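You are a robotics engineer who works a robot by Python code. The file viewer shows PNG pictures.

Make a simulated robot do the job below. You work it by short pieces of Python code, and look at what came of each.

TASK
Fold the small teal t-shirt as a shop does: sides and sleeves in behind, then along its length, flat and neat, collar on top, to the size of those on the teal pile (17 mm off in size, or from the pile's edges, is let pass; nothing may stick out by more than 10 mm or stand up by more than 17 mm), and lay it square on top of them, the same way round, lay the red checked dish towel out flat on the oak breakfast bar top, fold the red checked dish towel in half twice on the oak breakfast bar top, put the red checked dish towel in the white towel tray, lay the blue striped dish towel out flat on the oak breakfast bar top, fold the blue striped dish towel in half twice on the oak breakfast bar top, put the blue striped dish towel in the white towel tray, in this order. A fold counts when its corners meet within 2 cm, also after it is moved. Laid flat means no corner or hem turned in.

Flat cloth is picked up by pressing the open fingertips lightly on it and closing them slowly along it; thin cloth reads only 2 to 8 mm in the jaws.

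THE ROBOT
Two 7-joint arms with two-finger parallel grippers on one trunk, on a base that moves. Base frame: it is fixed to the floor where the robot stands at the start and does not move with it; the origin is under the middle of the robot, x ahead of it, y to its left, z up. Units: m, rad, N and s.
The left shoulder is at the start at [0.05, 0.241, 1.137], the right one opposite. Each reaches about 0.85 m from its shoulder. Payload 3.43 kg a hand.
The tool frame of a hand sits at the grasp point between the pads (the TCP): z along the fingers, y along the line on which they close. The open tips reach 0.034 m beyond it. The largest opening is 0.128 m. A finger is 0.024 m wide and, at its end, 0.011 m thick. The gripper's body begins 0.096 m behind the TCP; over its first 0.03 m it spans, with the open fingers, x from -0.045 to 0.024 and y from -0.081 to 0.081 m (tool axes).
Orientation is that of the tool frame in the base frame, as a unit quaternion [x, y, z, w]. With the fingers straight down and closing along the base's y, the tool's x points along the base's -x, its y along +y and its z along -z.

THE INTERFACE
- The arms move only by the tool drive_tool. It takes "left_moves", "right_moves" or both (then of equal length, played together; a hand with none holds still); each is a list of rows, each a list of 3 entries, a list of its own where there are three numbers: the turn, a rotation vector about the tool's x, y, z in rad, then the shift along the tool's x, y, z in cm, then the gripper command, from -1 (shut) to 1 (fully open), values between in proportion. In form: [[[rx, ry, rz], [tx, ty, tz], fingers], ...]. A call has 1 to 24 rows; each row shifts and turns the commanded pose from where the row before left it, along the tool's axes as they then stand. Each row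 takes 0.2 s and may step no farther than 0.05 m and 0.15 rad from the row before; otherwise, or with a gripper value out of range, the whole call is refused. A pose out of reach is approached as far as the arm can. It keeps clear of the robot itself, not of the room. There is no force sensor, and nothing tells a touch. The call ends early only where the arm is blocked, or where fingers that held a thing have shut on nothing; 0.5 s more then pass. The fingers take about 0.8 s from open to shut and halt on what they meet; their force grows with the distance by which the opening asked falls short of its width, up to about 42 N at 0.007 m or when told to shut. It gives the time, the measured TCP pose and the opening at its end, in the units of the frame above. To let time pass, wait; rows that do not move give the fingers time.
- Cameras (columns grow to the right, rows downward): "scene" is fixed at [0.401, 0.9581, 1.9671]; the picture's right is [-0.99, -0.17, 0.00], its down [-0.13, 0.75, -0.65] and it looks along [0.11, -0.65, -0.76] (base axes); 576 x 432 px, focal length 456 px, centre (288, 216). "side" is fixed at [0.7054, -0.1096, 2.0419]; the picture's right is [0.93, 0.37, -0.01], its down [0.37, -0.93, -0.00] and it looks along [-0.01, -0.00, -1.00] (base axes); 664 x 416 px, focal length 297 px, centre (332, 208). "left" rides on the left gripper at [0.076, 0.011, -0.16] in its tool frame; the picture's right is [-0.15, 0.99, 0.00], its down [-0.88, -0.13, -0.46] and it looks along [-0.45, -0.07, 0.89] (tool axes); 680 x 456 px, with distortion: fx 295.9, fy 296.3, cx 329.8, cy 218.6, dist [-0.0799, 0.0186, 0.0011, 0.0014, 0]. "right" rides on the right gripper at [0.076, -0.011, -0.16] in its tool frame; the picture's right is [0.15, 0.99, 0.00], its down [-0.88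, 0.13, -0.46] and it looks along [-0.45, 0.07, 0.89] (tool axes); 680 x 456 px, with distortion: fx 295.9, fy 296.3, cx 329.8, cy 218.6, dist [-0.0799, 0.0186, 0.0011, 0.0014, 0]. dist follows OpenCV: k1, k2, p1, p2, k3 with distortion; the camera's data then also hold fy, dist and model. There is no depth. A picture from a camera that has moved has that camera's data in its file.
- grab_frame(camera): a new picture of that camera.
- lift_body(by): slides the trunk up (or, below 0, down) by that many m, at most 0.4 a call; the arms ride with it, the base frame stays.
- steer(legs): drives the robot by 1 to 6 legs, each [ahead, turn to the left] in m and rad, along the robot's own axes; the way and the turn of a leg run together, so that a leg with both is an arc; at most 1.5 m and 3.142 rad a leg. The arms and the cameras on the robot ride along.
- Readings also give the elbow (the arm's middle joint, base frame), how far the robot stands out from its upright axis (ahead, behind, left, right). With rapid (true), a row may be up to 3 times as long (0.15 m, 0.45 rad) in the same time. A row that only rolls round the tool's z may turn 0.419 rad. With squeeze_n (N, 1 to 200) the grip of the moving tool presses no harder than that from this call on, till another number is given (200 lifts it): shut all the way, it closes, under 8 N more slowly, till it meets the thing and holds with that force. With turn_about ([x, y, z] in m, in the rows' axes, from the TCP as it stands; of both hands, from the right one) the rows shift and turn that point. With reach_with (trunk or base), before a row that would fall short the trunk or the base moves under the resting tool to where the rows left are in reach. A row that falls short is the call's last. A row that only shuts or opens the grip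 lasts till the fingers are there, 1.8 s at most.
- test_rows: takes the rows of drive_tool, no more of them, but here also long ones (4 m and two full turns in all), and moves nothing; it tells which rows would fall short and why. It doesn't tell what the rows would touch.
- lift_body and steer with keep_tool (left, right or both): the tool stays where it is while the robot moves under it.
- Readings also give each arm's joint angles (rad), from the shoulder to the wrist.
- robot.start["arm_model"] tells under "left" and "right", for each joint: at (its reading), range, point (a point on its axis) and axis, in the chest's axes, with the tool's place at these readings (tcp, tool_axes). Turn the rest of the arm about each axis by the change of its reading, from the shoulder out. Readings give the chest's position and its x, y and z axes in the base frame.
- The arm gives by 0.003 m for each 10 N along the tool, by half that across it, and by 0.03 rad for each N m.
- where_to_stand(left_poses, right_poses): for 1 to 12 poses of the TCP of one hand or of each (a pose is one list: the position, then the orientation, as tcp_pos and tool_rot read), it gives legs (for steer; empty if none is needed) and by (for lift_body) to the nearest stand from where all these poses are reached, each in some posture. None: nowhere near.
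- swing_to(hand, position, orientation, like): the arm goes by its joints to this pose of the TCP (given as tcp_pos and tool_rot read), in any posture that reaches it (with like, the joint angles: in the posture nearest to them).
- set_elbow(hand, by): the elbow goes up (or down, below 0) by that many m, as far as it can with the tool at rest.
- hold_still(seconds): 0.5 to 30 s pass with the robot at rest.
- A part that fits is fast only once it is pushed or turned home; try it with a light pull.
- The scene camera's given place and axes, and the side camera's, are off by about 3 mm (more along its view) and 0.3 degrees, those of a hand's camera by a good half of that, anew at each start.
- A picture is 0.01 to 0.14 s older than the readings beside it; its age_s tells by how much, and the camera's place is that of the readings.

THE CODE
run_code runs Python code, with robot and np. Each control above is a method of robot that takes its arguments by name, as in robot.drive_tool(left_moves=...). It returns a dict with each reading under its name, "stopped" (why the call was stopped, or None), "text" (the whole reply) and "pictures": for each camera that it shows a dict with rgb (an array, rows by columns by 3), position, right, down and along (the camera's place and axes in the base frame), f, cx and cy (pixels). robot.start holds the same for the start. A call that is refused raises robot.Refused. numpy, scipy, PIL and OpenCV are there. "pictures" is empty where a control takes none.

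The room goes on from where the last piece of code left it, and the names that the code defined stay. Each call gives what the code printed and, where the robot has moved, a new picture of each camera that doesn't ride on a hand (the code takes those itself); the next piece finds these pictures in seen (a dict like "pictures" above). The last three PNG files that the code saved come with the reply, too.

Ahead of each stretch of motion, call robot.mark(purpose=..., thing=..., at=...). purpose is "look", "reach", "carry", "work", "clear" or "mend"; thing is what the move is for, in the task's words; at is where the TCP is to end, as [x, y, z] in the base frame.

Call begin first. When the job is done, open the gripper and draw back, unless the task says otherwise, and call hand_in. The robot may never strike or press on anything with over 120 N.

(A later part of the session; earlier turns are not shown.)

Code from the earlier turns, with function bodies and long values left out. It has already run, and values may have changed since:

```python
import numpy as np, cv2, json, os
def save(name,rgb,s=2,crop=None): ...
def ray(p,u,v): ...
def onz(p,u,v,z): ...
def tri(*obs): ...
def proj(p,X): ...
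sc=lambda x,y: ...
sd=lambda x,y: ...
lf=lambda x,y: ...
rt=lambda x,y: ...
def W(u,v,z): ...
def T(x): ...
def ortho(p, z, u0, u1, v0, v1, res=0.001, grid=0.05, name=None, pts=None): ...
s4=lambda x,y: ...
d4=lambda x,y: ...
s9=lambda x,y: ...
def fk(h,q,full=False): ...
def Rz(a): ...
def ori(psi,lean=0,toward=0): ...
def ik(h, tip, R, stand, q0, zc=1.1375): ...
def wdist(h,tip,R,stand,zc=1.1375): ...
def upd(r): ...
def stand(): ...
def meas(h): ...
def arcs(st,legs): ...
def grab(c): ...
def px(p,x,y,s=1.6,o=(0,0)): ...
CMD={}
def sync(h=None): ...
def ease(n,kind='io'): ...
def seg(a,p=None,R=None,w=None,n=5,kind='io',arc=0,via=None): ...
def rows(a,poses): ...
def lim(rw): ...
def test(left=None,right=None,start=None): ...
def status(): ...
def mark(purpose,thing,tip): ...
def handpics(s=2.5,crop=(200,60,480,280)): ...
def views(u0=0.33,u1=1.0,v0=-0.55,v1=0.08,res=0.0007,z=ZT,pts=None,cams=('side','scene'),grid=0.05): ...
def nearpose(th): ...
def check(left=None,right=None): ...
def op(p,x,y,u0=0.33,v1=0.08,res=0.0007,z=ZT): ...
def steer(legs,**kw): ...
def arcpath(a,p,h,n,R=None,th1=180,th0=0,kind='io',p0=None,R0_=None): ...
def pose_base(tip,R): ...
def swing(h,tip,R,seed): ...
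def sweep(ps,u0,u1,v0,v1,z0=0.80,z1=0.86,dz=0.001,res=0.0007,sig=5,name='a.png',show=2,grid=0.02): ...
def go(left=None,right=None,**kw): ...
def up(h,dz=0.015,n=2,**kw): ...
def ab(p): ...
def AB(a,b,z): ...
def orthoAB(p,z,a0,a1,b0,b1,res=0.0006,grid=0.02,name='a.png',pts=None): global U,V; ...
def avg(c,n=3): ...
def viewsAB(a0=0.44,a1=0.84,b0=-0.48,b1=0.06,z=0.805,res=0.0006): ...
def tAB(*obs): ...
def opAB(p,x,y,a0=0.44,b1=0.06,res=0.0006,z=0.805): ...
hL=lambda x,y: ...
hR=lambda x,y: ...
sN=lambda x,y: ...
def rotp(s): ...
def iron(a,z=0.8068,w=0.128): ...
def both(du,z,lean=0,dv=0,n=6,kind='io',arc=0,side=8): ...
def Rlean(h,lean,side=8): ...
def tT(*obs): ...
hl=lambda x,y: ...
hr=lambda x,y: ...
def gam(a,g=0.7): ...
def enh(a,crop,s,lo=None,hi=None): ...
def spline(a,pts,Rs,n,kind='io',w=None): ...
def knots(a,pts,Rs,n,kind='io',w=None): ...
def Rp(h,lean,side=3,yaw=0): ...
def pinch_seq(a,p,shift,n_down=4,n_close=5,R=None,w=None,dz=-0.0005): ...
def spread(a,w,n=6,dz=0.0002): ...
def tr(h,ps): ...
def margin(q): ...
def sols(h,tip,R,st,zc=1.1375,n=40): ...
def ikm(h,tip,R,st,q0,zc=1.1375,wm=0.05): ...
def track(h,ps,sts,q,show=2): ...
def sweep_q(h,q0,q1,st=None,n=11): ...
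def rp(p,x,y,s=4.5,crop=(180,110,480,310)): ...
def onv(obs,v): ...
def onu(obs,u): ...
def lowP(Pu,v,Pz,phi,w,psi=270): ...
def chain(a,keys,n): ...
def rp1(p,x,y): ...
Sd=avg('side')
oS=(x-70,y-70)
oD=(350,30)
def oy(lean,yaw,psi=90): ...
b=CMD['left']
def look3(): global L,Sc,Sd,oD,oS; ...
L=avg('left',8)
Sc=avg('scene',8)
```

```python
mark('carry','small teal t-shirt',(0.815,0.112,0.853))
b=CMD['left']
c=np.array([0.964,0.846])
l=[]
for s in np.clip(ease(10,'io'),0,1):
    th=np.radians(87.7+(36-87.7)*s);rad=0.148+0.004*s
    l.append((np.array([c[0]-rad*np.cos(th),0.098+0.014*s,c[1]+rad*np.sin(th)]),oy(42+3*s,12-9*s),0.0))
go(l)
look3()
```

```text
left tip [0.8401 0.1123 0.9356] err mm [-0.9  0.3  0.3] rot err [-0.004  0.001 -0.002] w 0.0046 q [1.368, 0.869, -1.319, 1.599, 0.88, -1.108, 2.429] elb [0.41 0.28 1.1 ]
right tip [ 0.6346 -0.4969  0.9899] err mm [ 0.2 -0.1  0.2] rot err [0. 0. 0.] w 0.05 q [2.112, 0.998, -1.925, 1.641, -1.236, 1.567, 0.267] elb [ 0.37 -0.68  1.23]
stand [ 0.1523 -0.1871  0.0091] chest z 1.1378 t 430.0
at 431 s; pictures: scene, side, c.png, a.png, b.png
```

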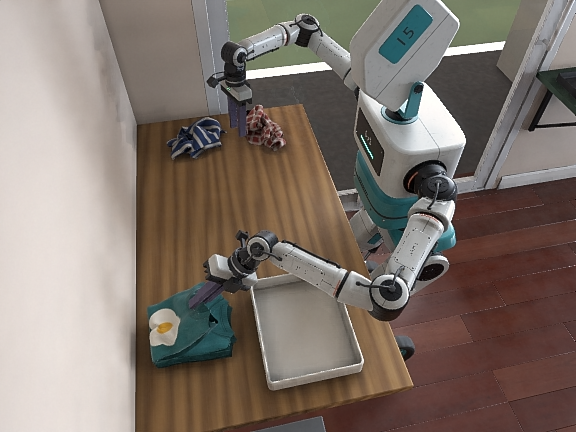

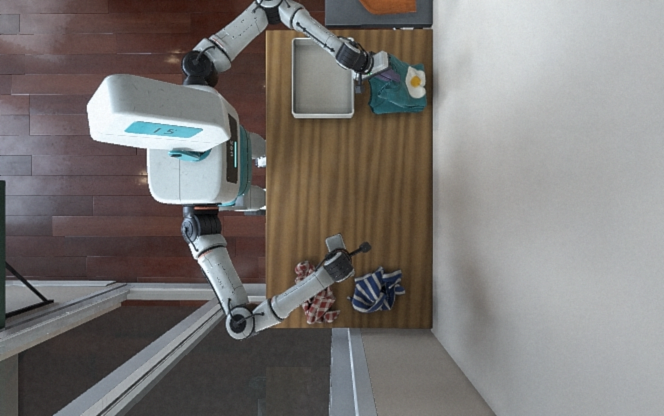

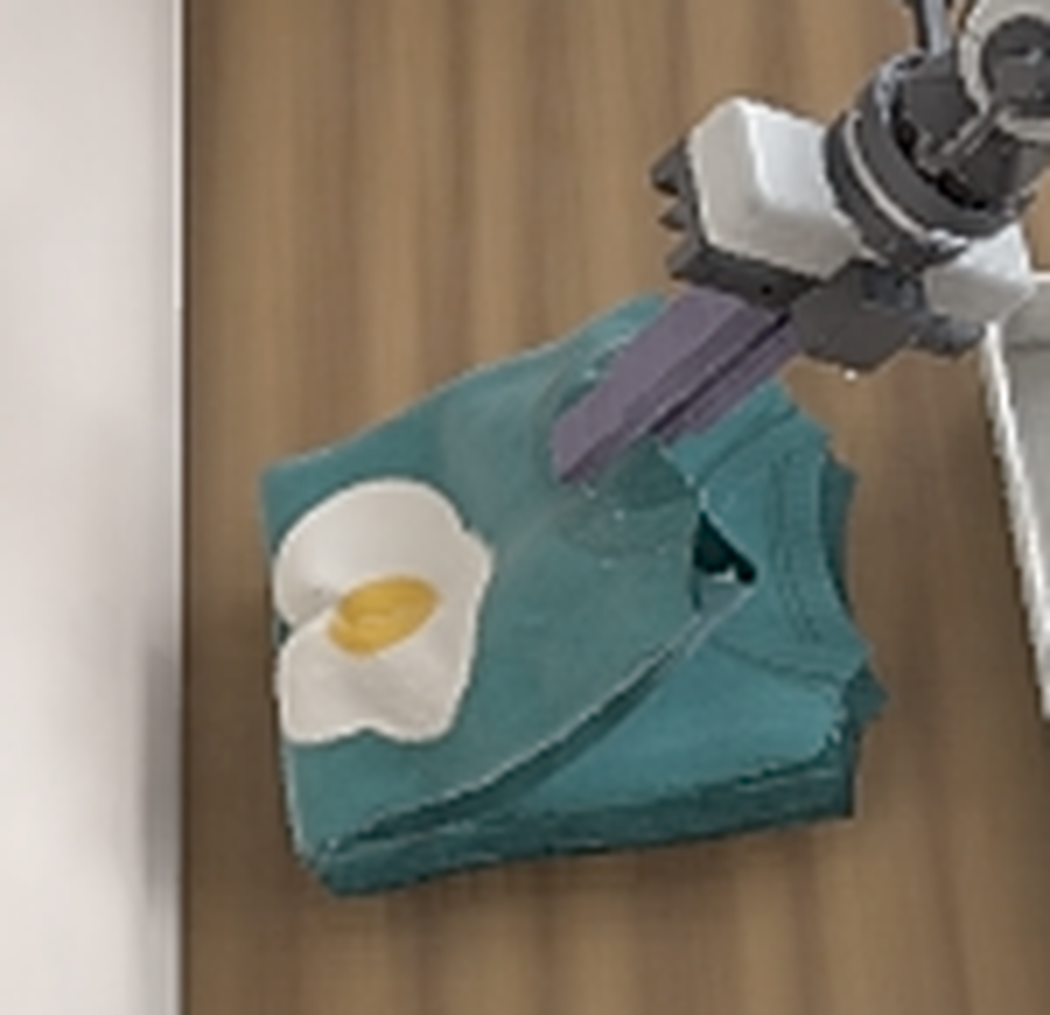

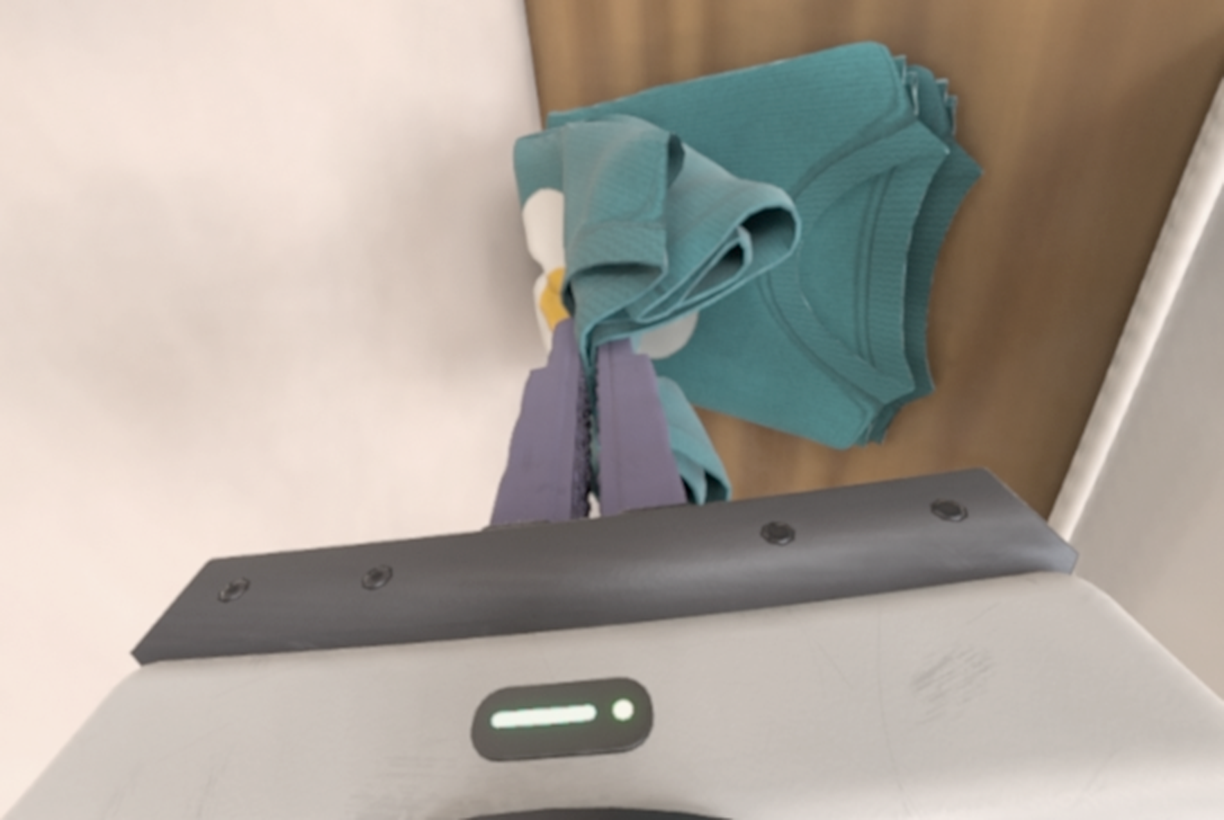

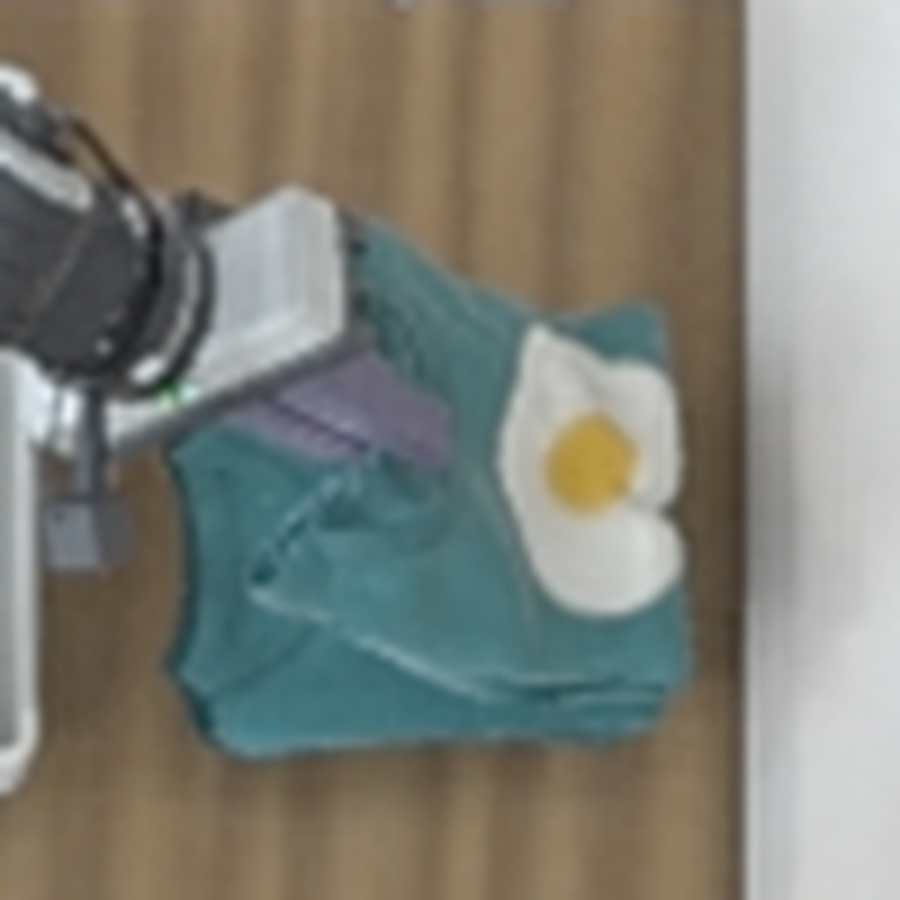

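```python
print('-v hem corner',tT(px(Sd,256,595,9,oD),px(L,795,215,1.8)))
print('-v sh corner',tT(px(Sd,330,560,9,oD),px(L,672,140,1.8)), 'w/scene',tT(px(Sc,655,298,7,oS),px(L,672,140,1.8)))
print('+v hem corner',tT(px(Sc,755,580,7,oS),px(L,728,495,1.8)))
print('fold -v',tT(px(Sd,688,685,9,oD),px(L,520,138,1.8),px(Sc,265,470,7,oS)))
print('fold +v',tT(px(Sd,655,305,9,oD),px(Sc,305,850,7,oS)))
print('dent',tT(px(Sd,668,510,9,oD),px(Sc,285,630,7,oS)))
print('yolk',tT(px(Sd,590,462,9,oD),px(Sc,384,612,7,oS)))
```

```text
-v hem corner (array([0.7747, 0.0653, 0.9077]), [0.0003, 0.0003])
-v sh corner (array([0.7918, 0.0491, 0.9565]), [0.0118, 0.0118]) w/scene (array([0.8096, 0.0403, 0.9252]), [0.0025, 0.0025])
+v hem corner (array([0.786 , 0.1666, 0.9271]), [0.0012, 0.0012])
fold -v (array([0.9718, 0.042 , 0.8575]), [0.0013, 0.0022, 0.0023])
fold +v (array([0.9568, 0.2061, 0.8683]), [0.0023, 0.0023])
dent (array([0.9626, 0.1168, 0.8671]), [0.0022, 0.0022])
yolk (array([0.9226, 0.129 , 0.8881]), [0.0018, 0.0018])
at 431 s; pictures: none, as the robot has not moved
```

```python
mark('mend','small teal t-shirt',(0.925,0.113,0.955))
b=CMD['left']
l=spline(b,[(0.885,0.113,0.957),(0.928,0.113,0.958)],[oy(38,3),oy(35,3)],7)
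go(l)
look3()
```

```text
left tip [0.9274 0.113  0.9591] err mm [-0.6 -0.   1.1] rot err [ 0.006 -0.007  0.   ] w 0.0046 q [1.536, 0.463, -1.295, 0.81, 1.134, -1.162, 1.967] elb [0.48 0.18 1.13]
right tip [ 0.6345 -0.4968  0.9901] err mm [0.2 0.  0.4] rot err [ 0.002 -0.002  0.002] w 0.05 q [2.112, 0.998, -1.927, 1.642, -1.236, 1.567, 0.267] elb [ 0.37 -0.68  1.23]
stand [ 0.1523 -0.1872  0.0091] chest z 1.138 t 433.3
at 434 s; pictures: scene, side, c.png, a.png, b.png
```

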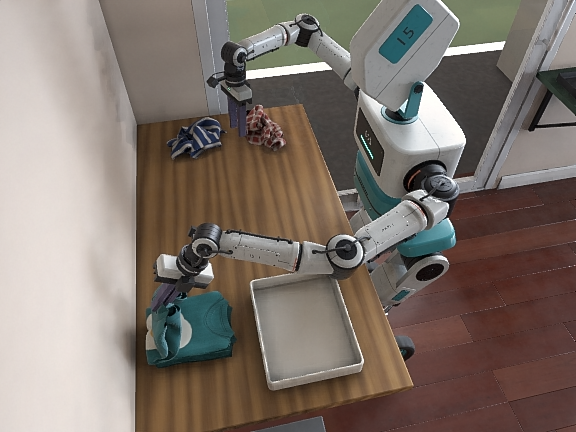

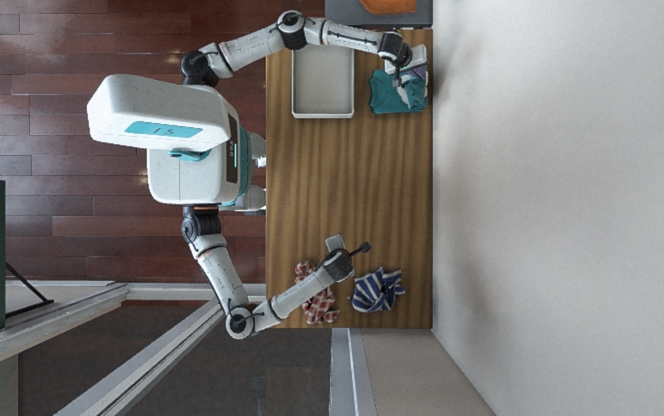

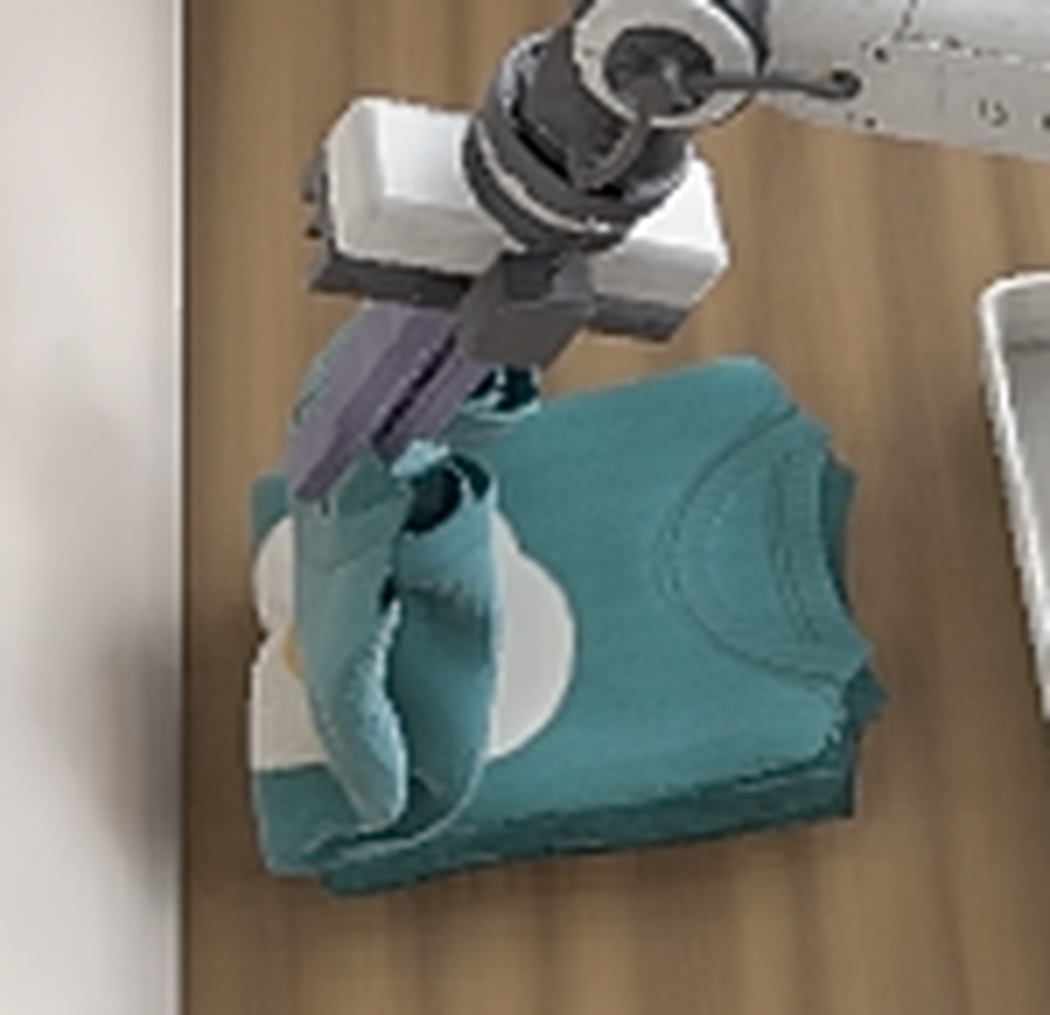

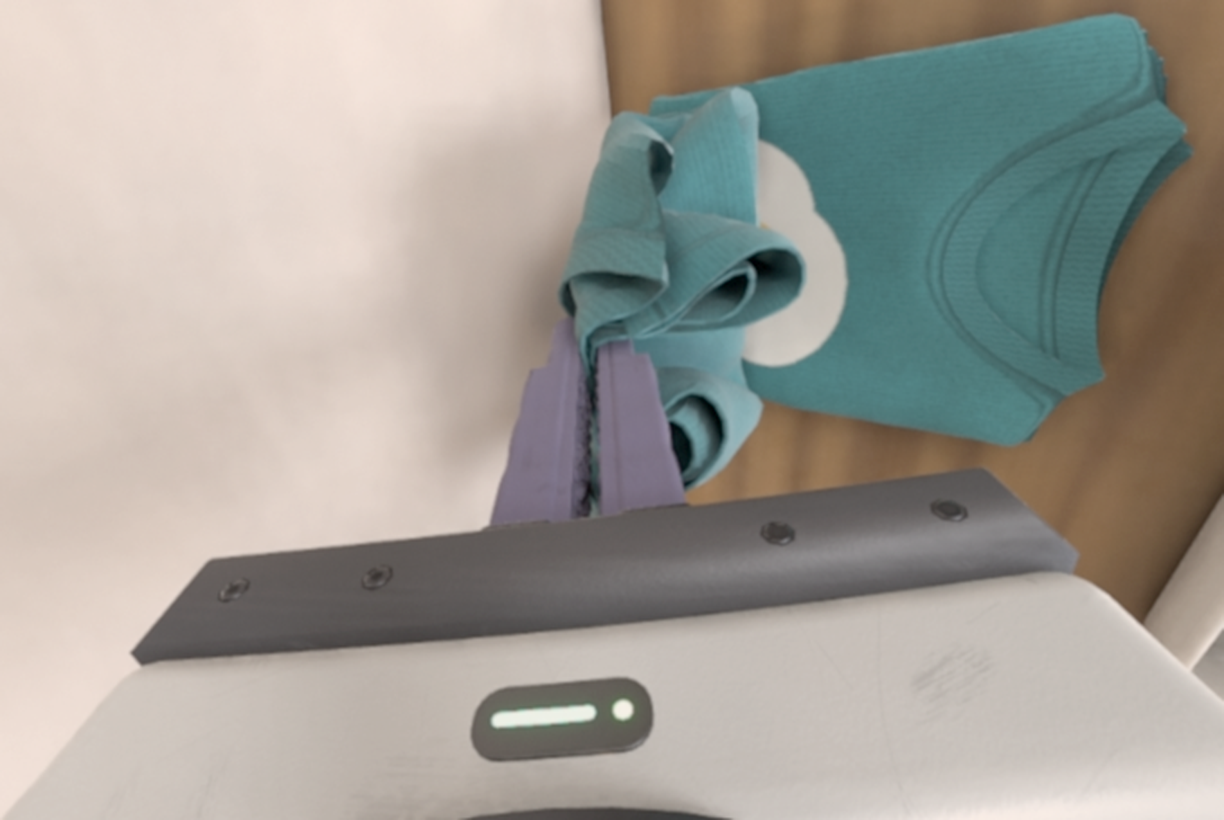

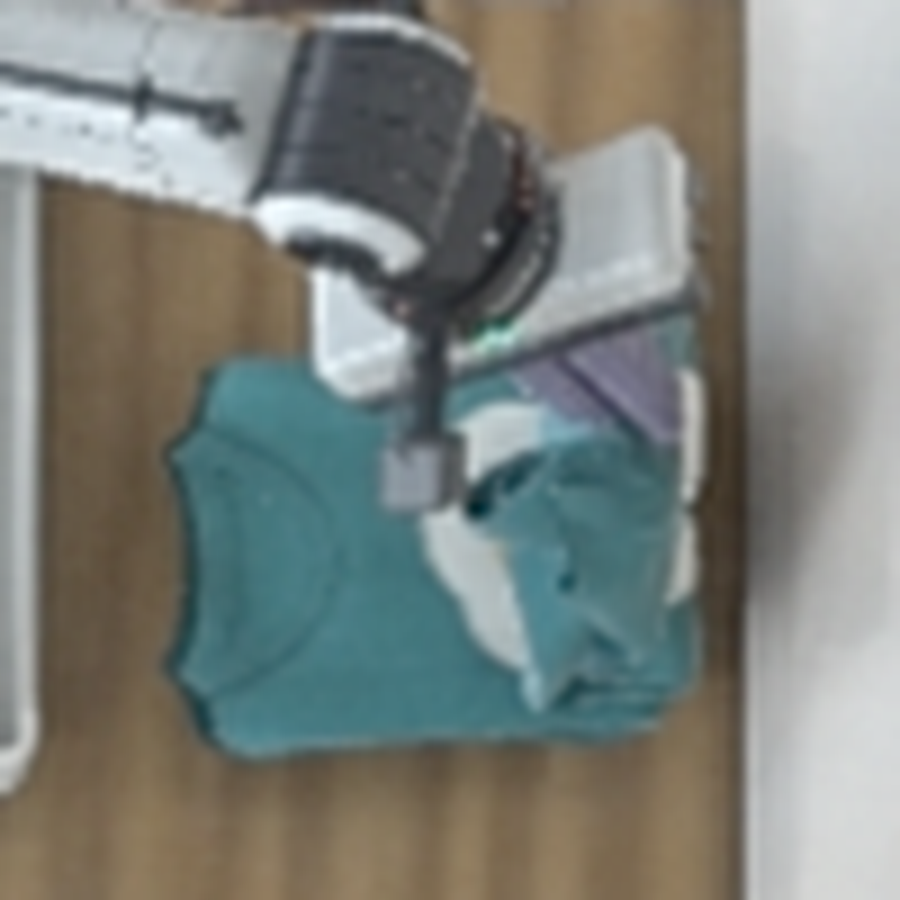

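```python
mark('carry','small teal t-shirt',(0.872,0.113,0.902))
b=CMD['left']
go(seg(b,(0.874,0.113,0.903),oy(25,2),n=7))
look3()
```

```text
left tip [0.8737 0.1131 0.9033] err mm [-0.3  0.1  0.3] rot err [-0.002  0.002  0.   ] w 0.0046 q [1.477, 0.529, -1.316, 0.92, 1.213, -1.283, 1.981] elb [0.47 0.2  1.12]
right tip [ 0.6346 -0.4969  0.9898] err mm [ 0.2 -0.1  0.1] rot err [0. 0. 0.] w 0.05 q [2.11, 0.998, -1.927, 1.642, -1.236, 1.566, 0.267] elb [ 0.37 -0.68  1.23]
stand [ 0.1523 -0.1871  0.0091] chest z 1.139 t 435.7
at 436 s; pictures: scene, side, c.png, a.png, b.png
```

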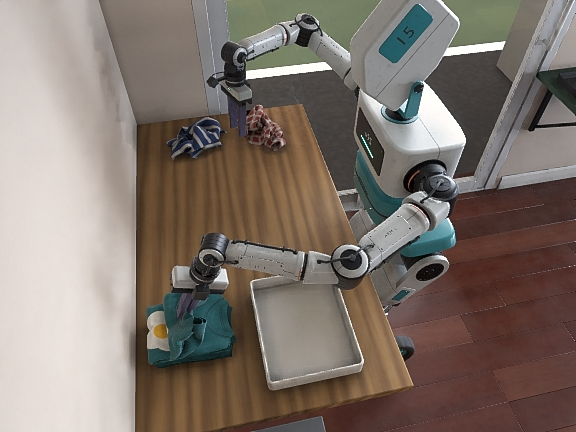

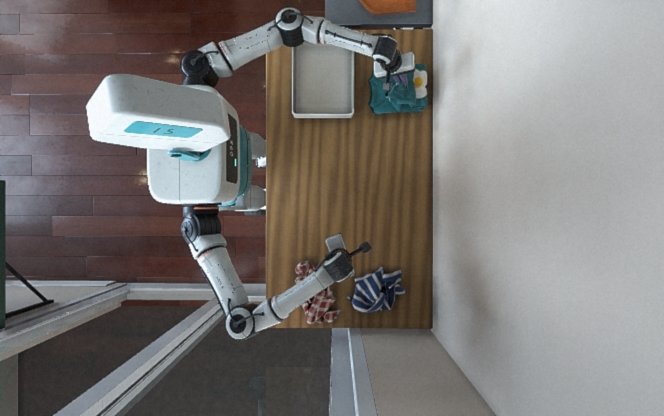

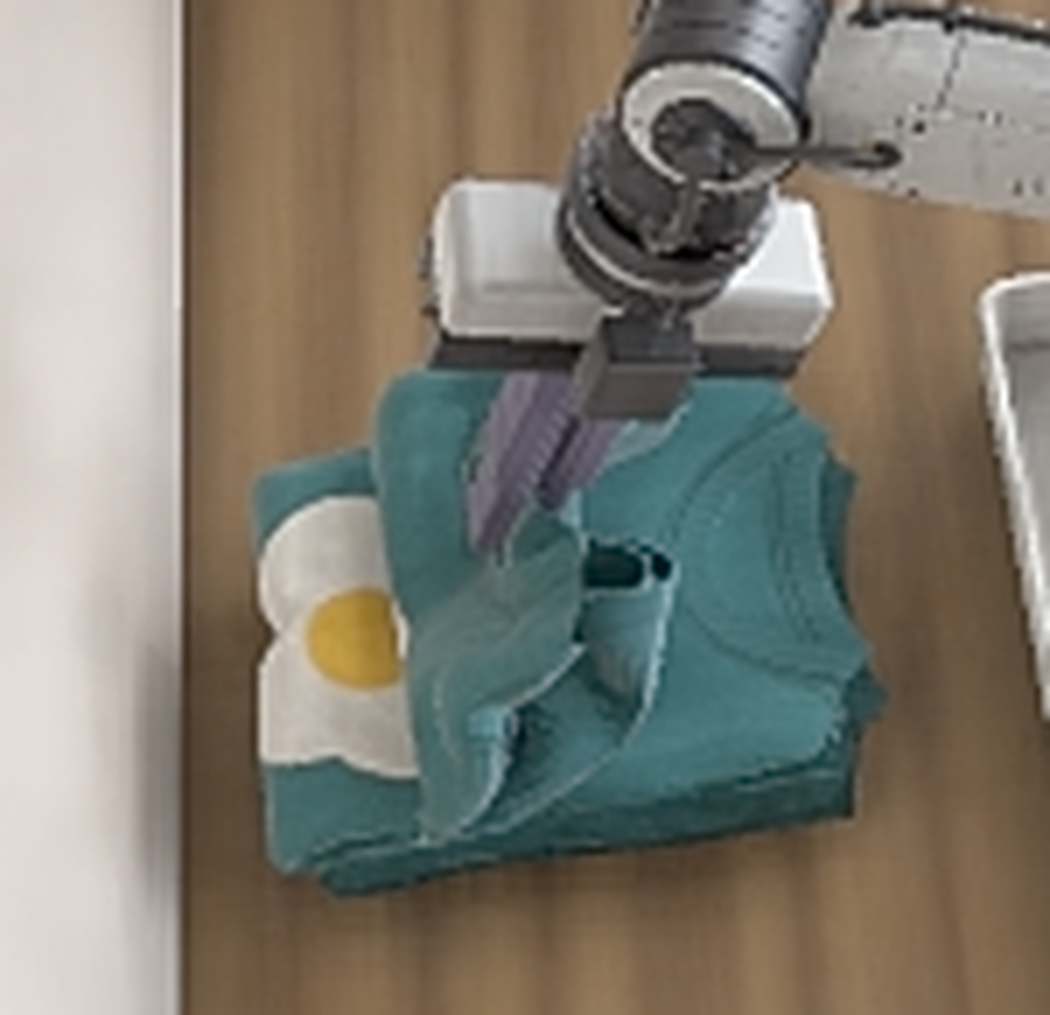

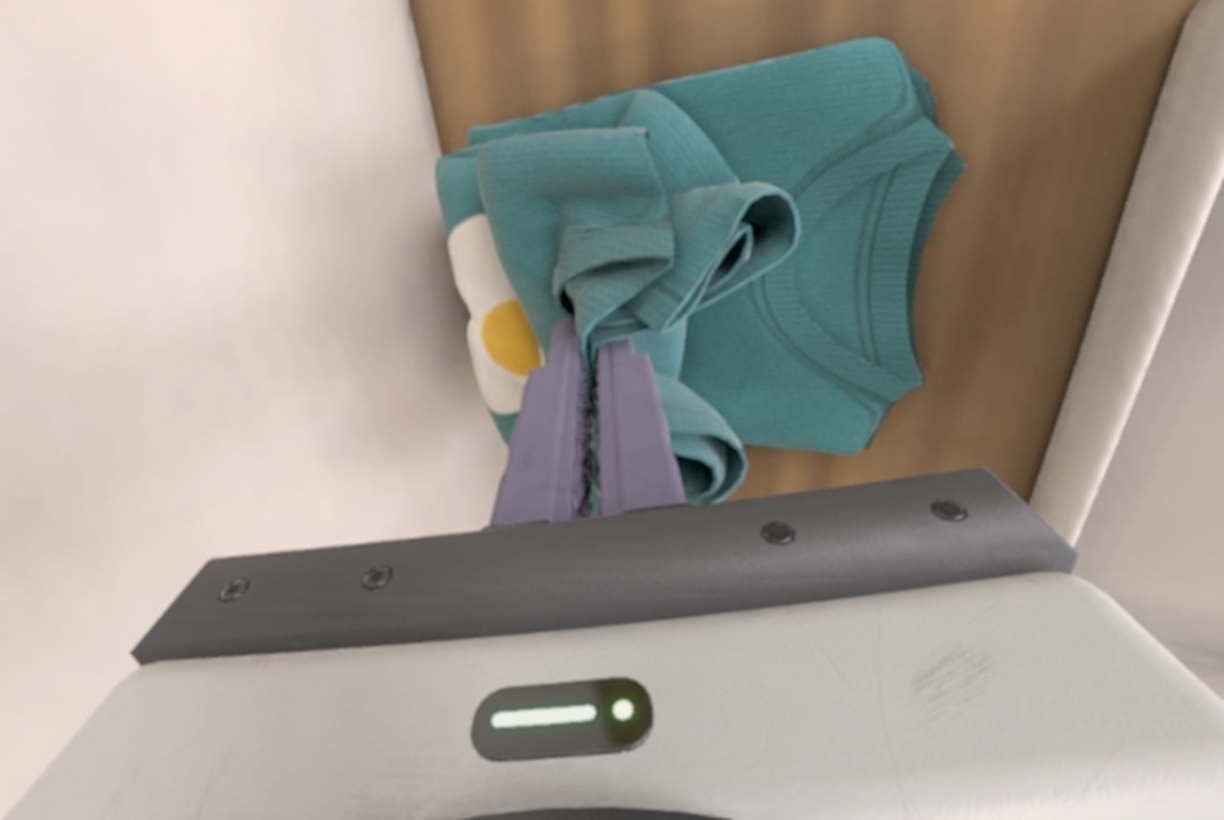

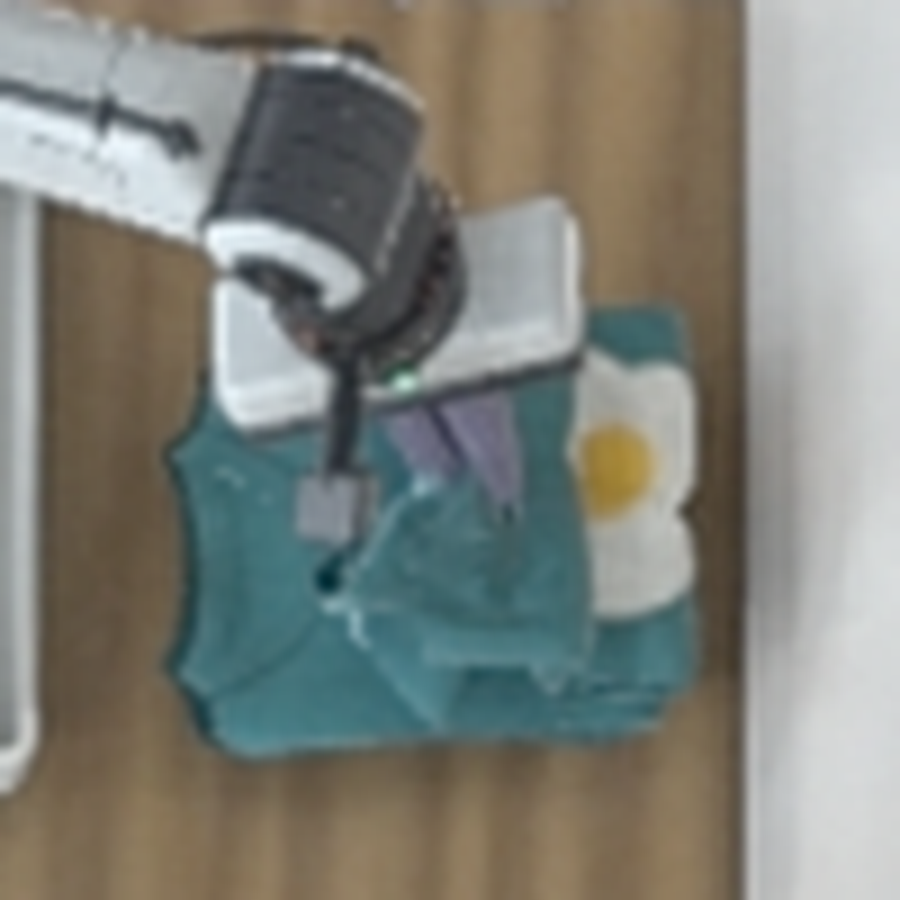

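```python
b=CMD['left']
go(spline(b,[(0.848,0.113,0.876),(0.824,0.113,0.860)],[oy(31,2),oy(40,2)],7))
look3()
```

```text
left tip [0.8238 0.1131 0.8616] err mm [-0.2  0.1  1.6] rot err [-0.    -0.003  0.002] w 0.0046 q [1.257, 0.864, -1.344, 1.571, 0.86, -1.045, 2.426] elb [0.4  0.28 1.08]
right tip [ 0.6346 -0.497   0.9899] err mm [ 0.2 -0.1  0.2] rot err [ 0.002 -0.002 -0.   ] w 0.05 q [2.11, 0.998, -1.927, 1.642, -1.236, 1.566, 0.267] elb [ 0.37 -0.68  1.23]
stand [ 0.1523 -0.1872  0.0091] chest z 1.139 t 437.8
at 443 s; pictures: scene, side, c.png, a.png, b.png
```

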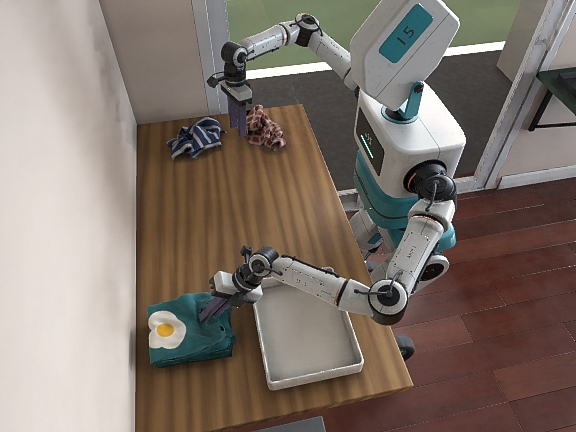

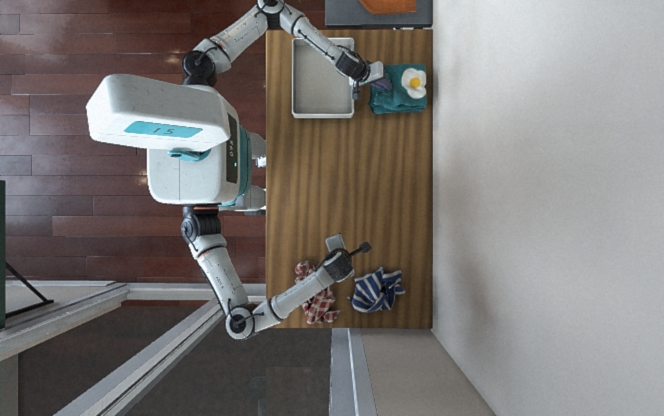

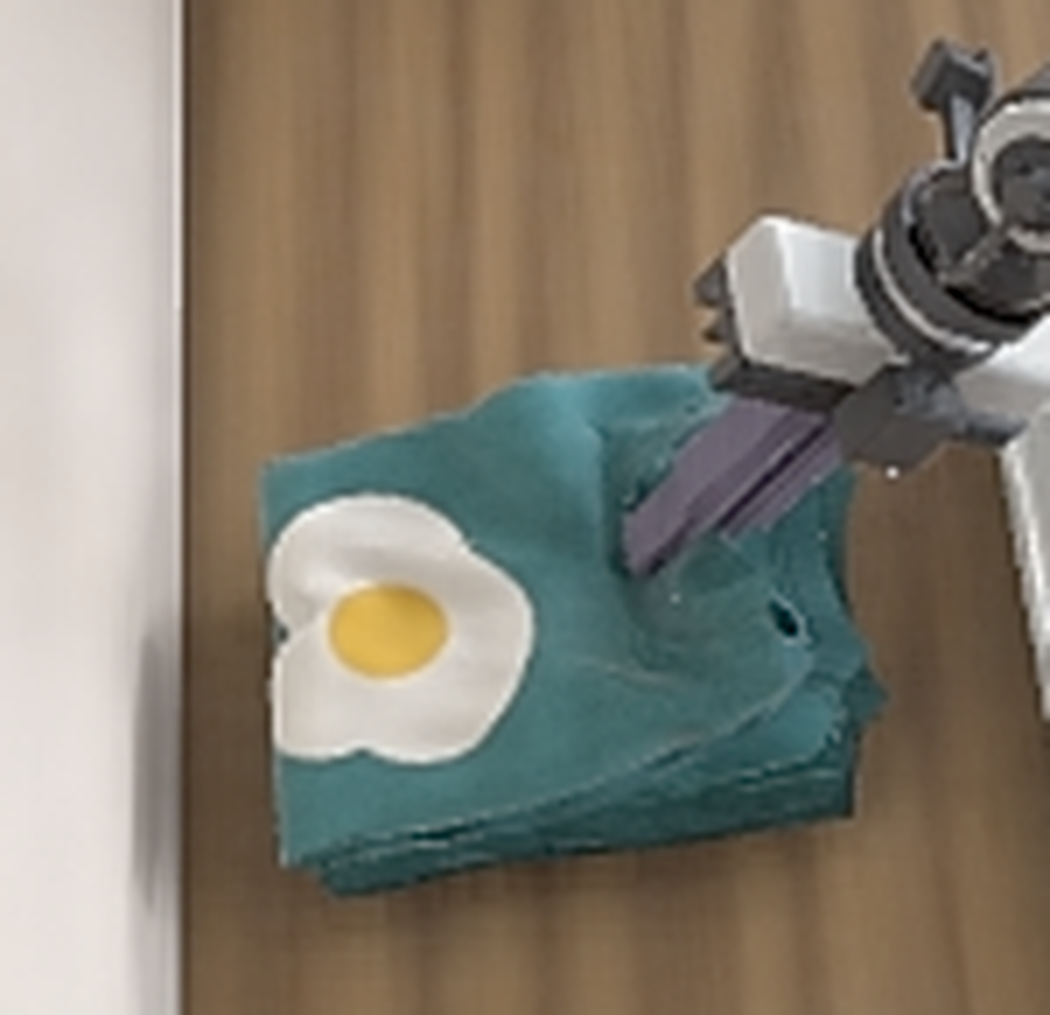

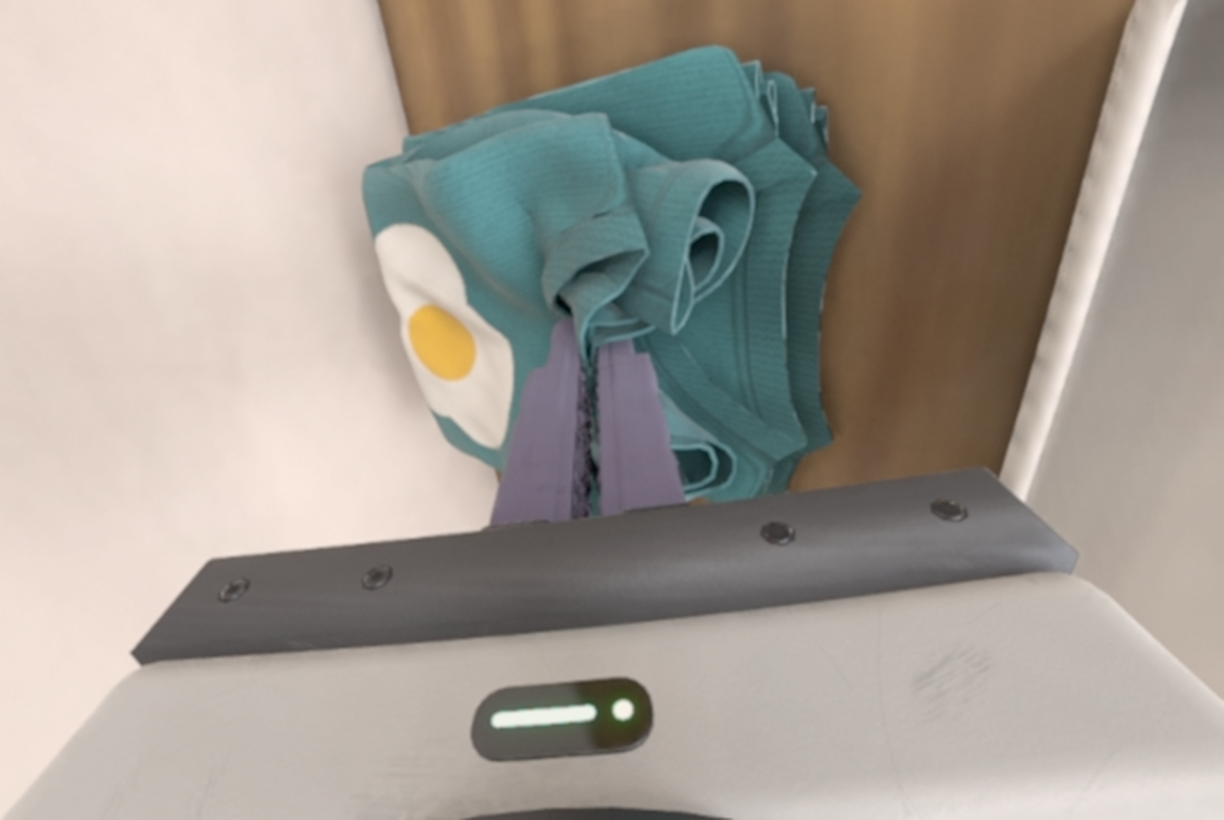

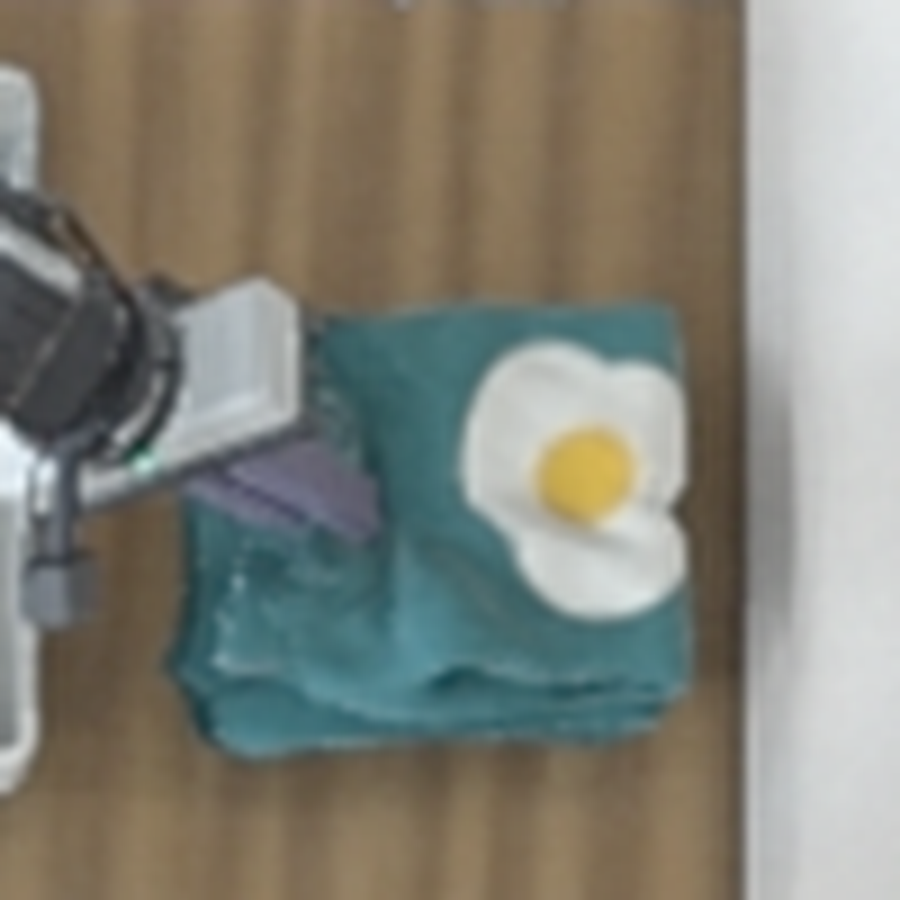

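```python
L=avg('left',6);Sc=avg('scene',6);Sd=avg('side',6)
print('fold -v',tT(px(Sd,690,690,9,oD),px(L,366,168,1.8),px(Sc,265,468,7,oS)))
print('fold +v',tT(px(Sd,674,307,9,oD),px(Sc,282,862,7,oS)))
print('yolk',tT(px(Sd,585,475,9,oD),px(Sc,388,632,7,oS),px(L,442,342,1.8)))
print('pile -v far',tT(px(Sd,660,728,9,oD),px(L,405,140,1.8)))
print('-v hem corner',tT(px(Sd,218,662,9,oD),px(L,745,175,1.8)))
print('-v shoulder',tT(px(Sd,305,660,9,oD),px(L,606,116,1.8)))
print('+v hem corner',tT(px(Sc,808,640,7,oS),px(L,733,470,1.8)))
ortho(Sd,0.85,0.70,1.02,-0.03,0.27,0.0003,0.02,name='b.png')
ortho(Sc,0.85,0.70,1.02,-0.03,0.27,0.0003,0.02,name='c.png')
save('a.png',L['rgb'],4,(185,15,500,300))
```

```text
fold -v (array([0.9725, 0.0413, 0.8582]), [0.0003, 0.002, 0.0018])
fold +v (array([0.966 , 0.207 , 0.8646]), [0.0021, 0.0021])
yolk (array([0.9245, 0.1289, 0.8696]), [0.0024, 0.0027, 0.002])
pile -v far (array([0.9667, 0.0326, 0.8337]), [0.0003, 0.0003])
-v hem corner (array([0.7645, 0.054 , 0.856 ]), [0.0011, 0.0011])
-v shoulder (array([0.7959, 0.0397, 0.8818]), [0.0072, 0.0072])
+v hem corner (array([0.7712, 0.1569, 0.855 ]), [0.0033, 0.0033])
at 450 s; pictures: b.png, c.png, a.png
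```

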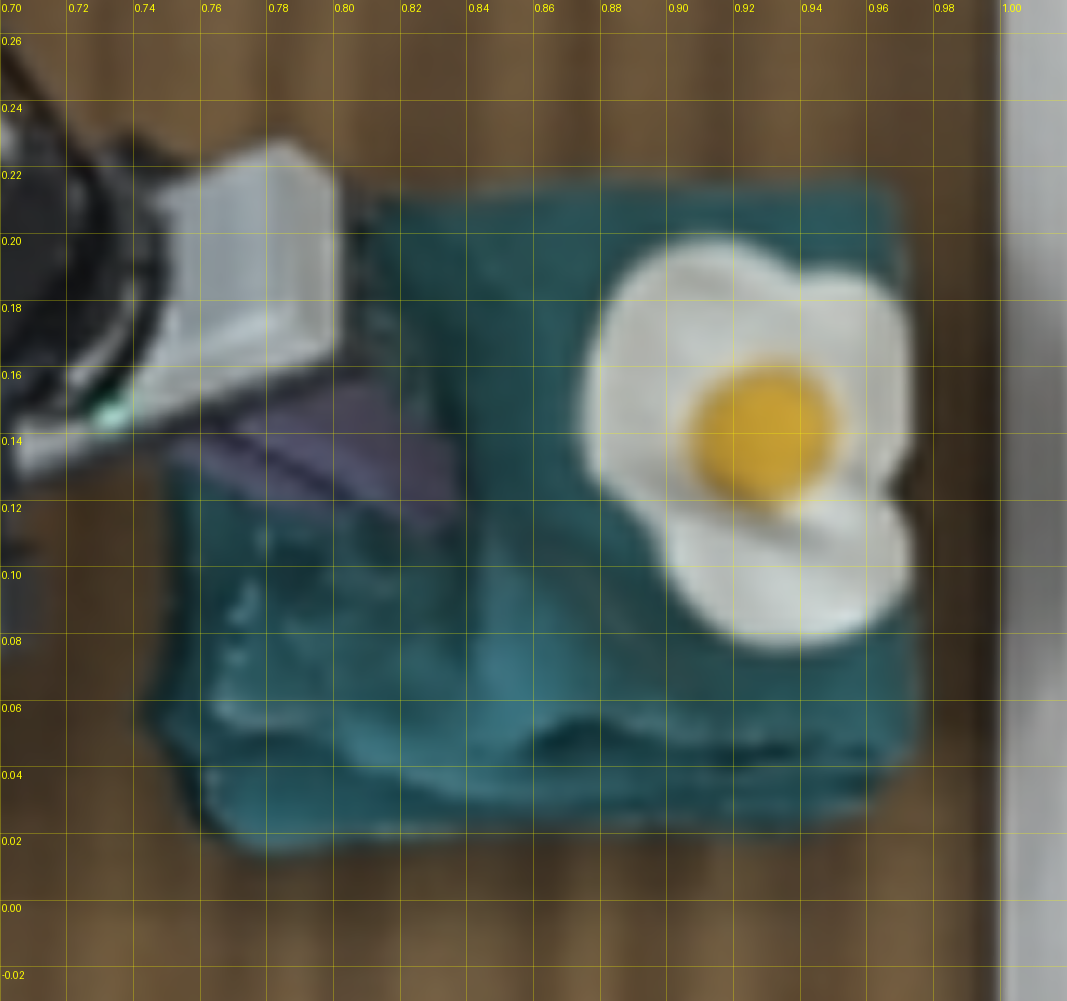

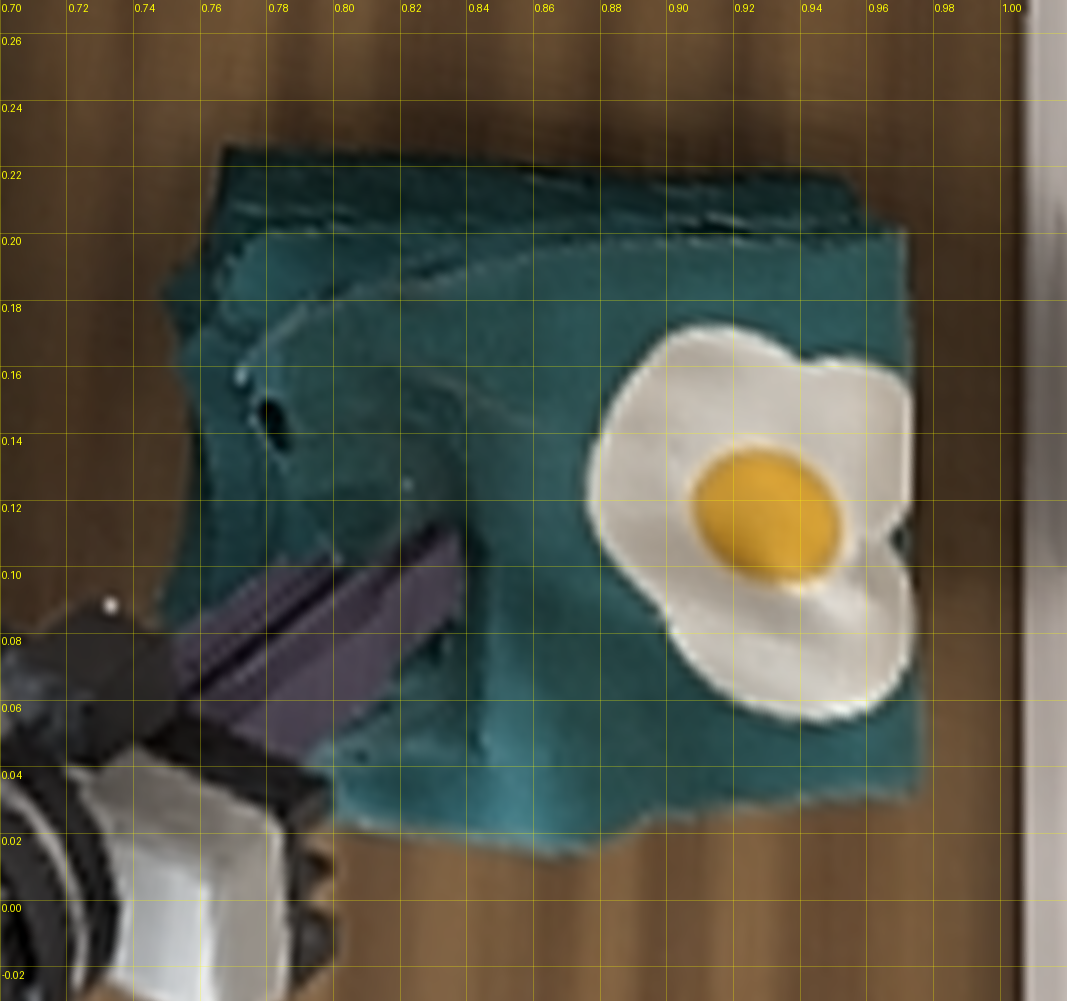

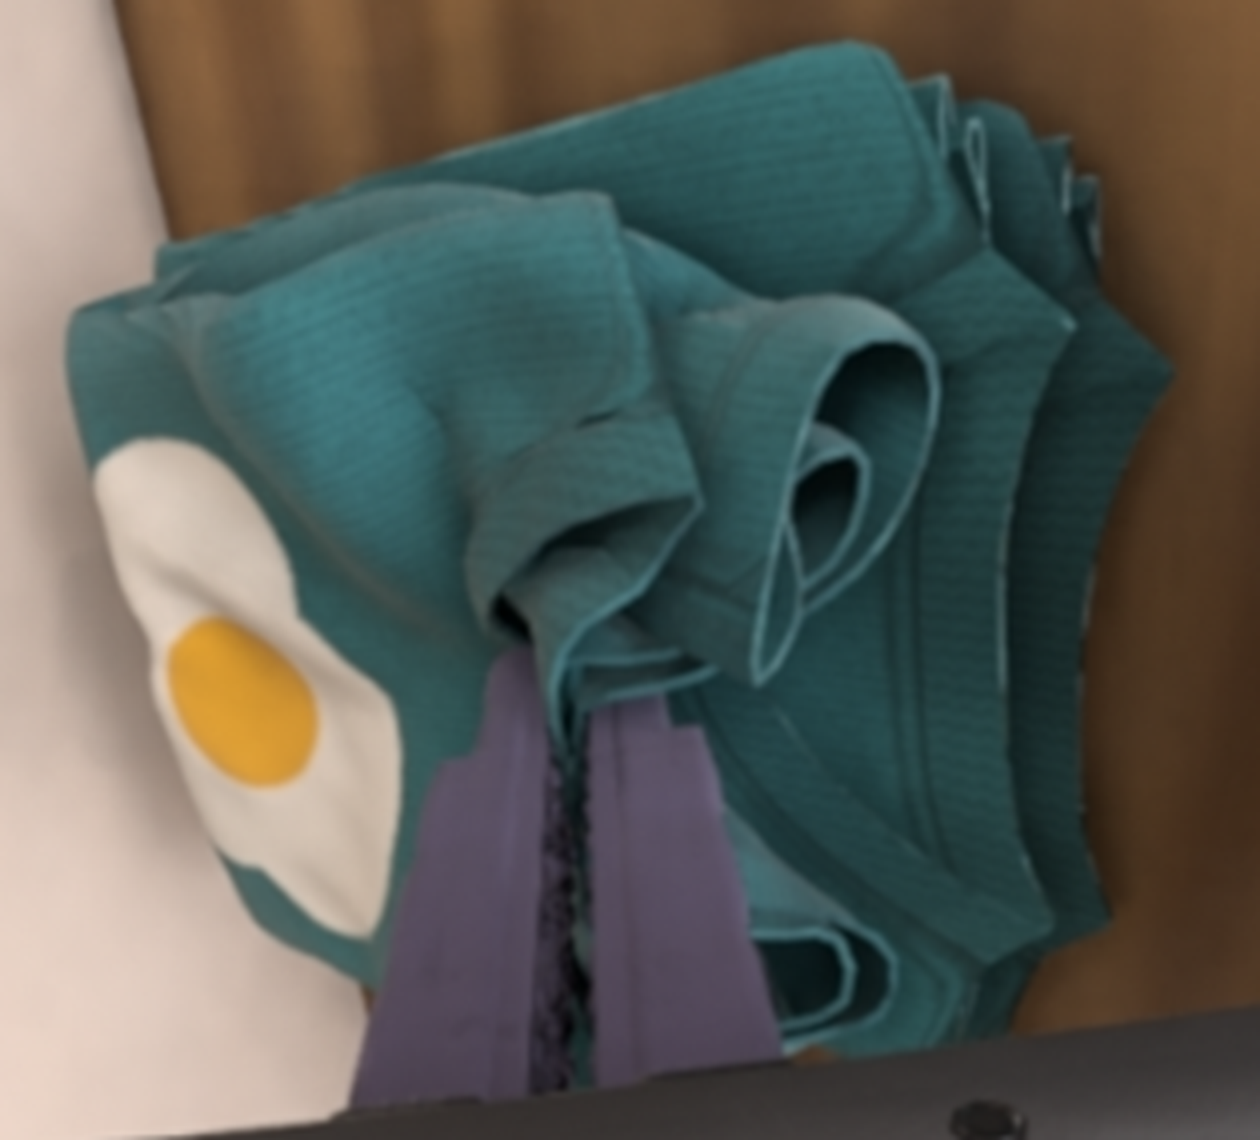

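```python
def lowQ(Pu,v,Pz,lean,w,yaw=2):
    R_=oy(lean,yaw);n=Rz(np.radians(yaw))@np.array([np.cos(np.radians(lean)),0,np.sin(np.radians(lean))])
    return (np.array([Pu,v,Pz])+n*w/2,R_,w)
mark('clear','small teal t-shirt',(0.83,0.113,0.87))
b=CMD['left']
l=seg(b,(0.820,0.113,0.855),oy(46,2),n=2,kind='l')
l+=seg(l[-1],*lowQ(0.8175,0.113,0.852,46,0.05),n=4,kind='l')
go(l)
look3()
```

```text
left tip [0.8345 0.114  0.8705] err mm [-0.3  0.4  0.5] rot err [0.001 0.002 0.   ] w 0.05 q [1.251, 0.887, -1.37, 1.606, 0.75, -0.97, 2.508] elb [0.4  0.28 1.08]
right tip [ 0.6347 -0.497   0.9899] err mm [ 0.3 -0.1  0.2] rot err [0. 0. 0.] w 0.05 q [2.112, 0.998, -1.927, 1.642, -1.236, 1.567, 0.267] elb [ 0.37 -0.68  1.23]
stand [ 0.1523 -0.1871  0.0091] chest z 1.1379 t 451.2
at 451 s; pictures: scene, side, c.png, a.png, b.png
```

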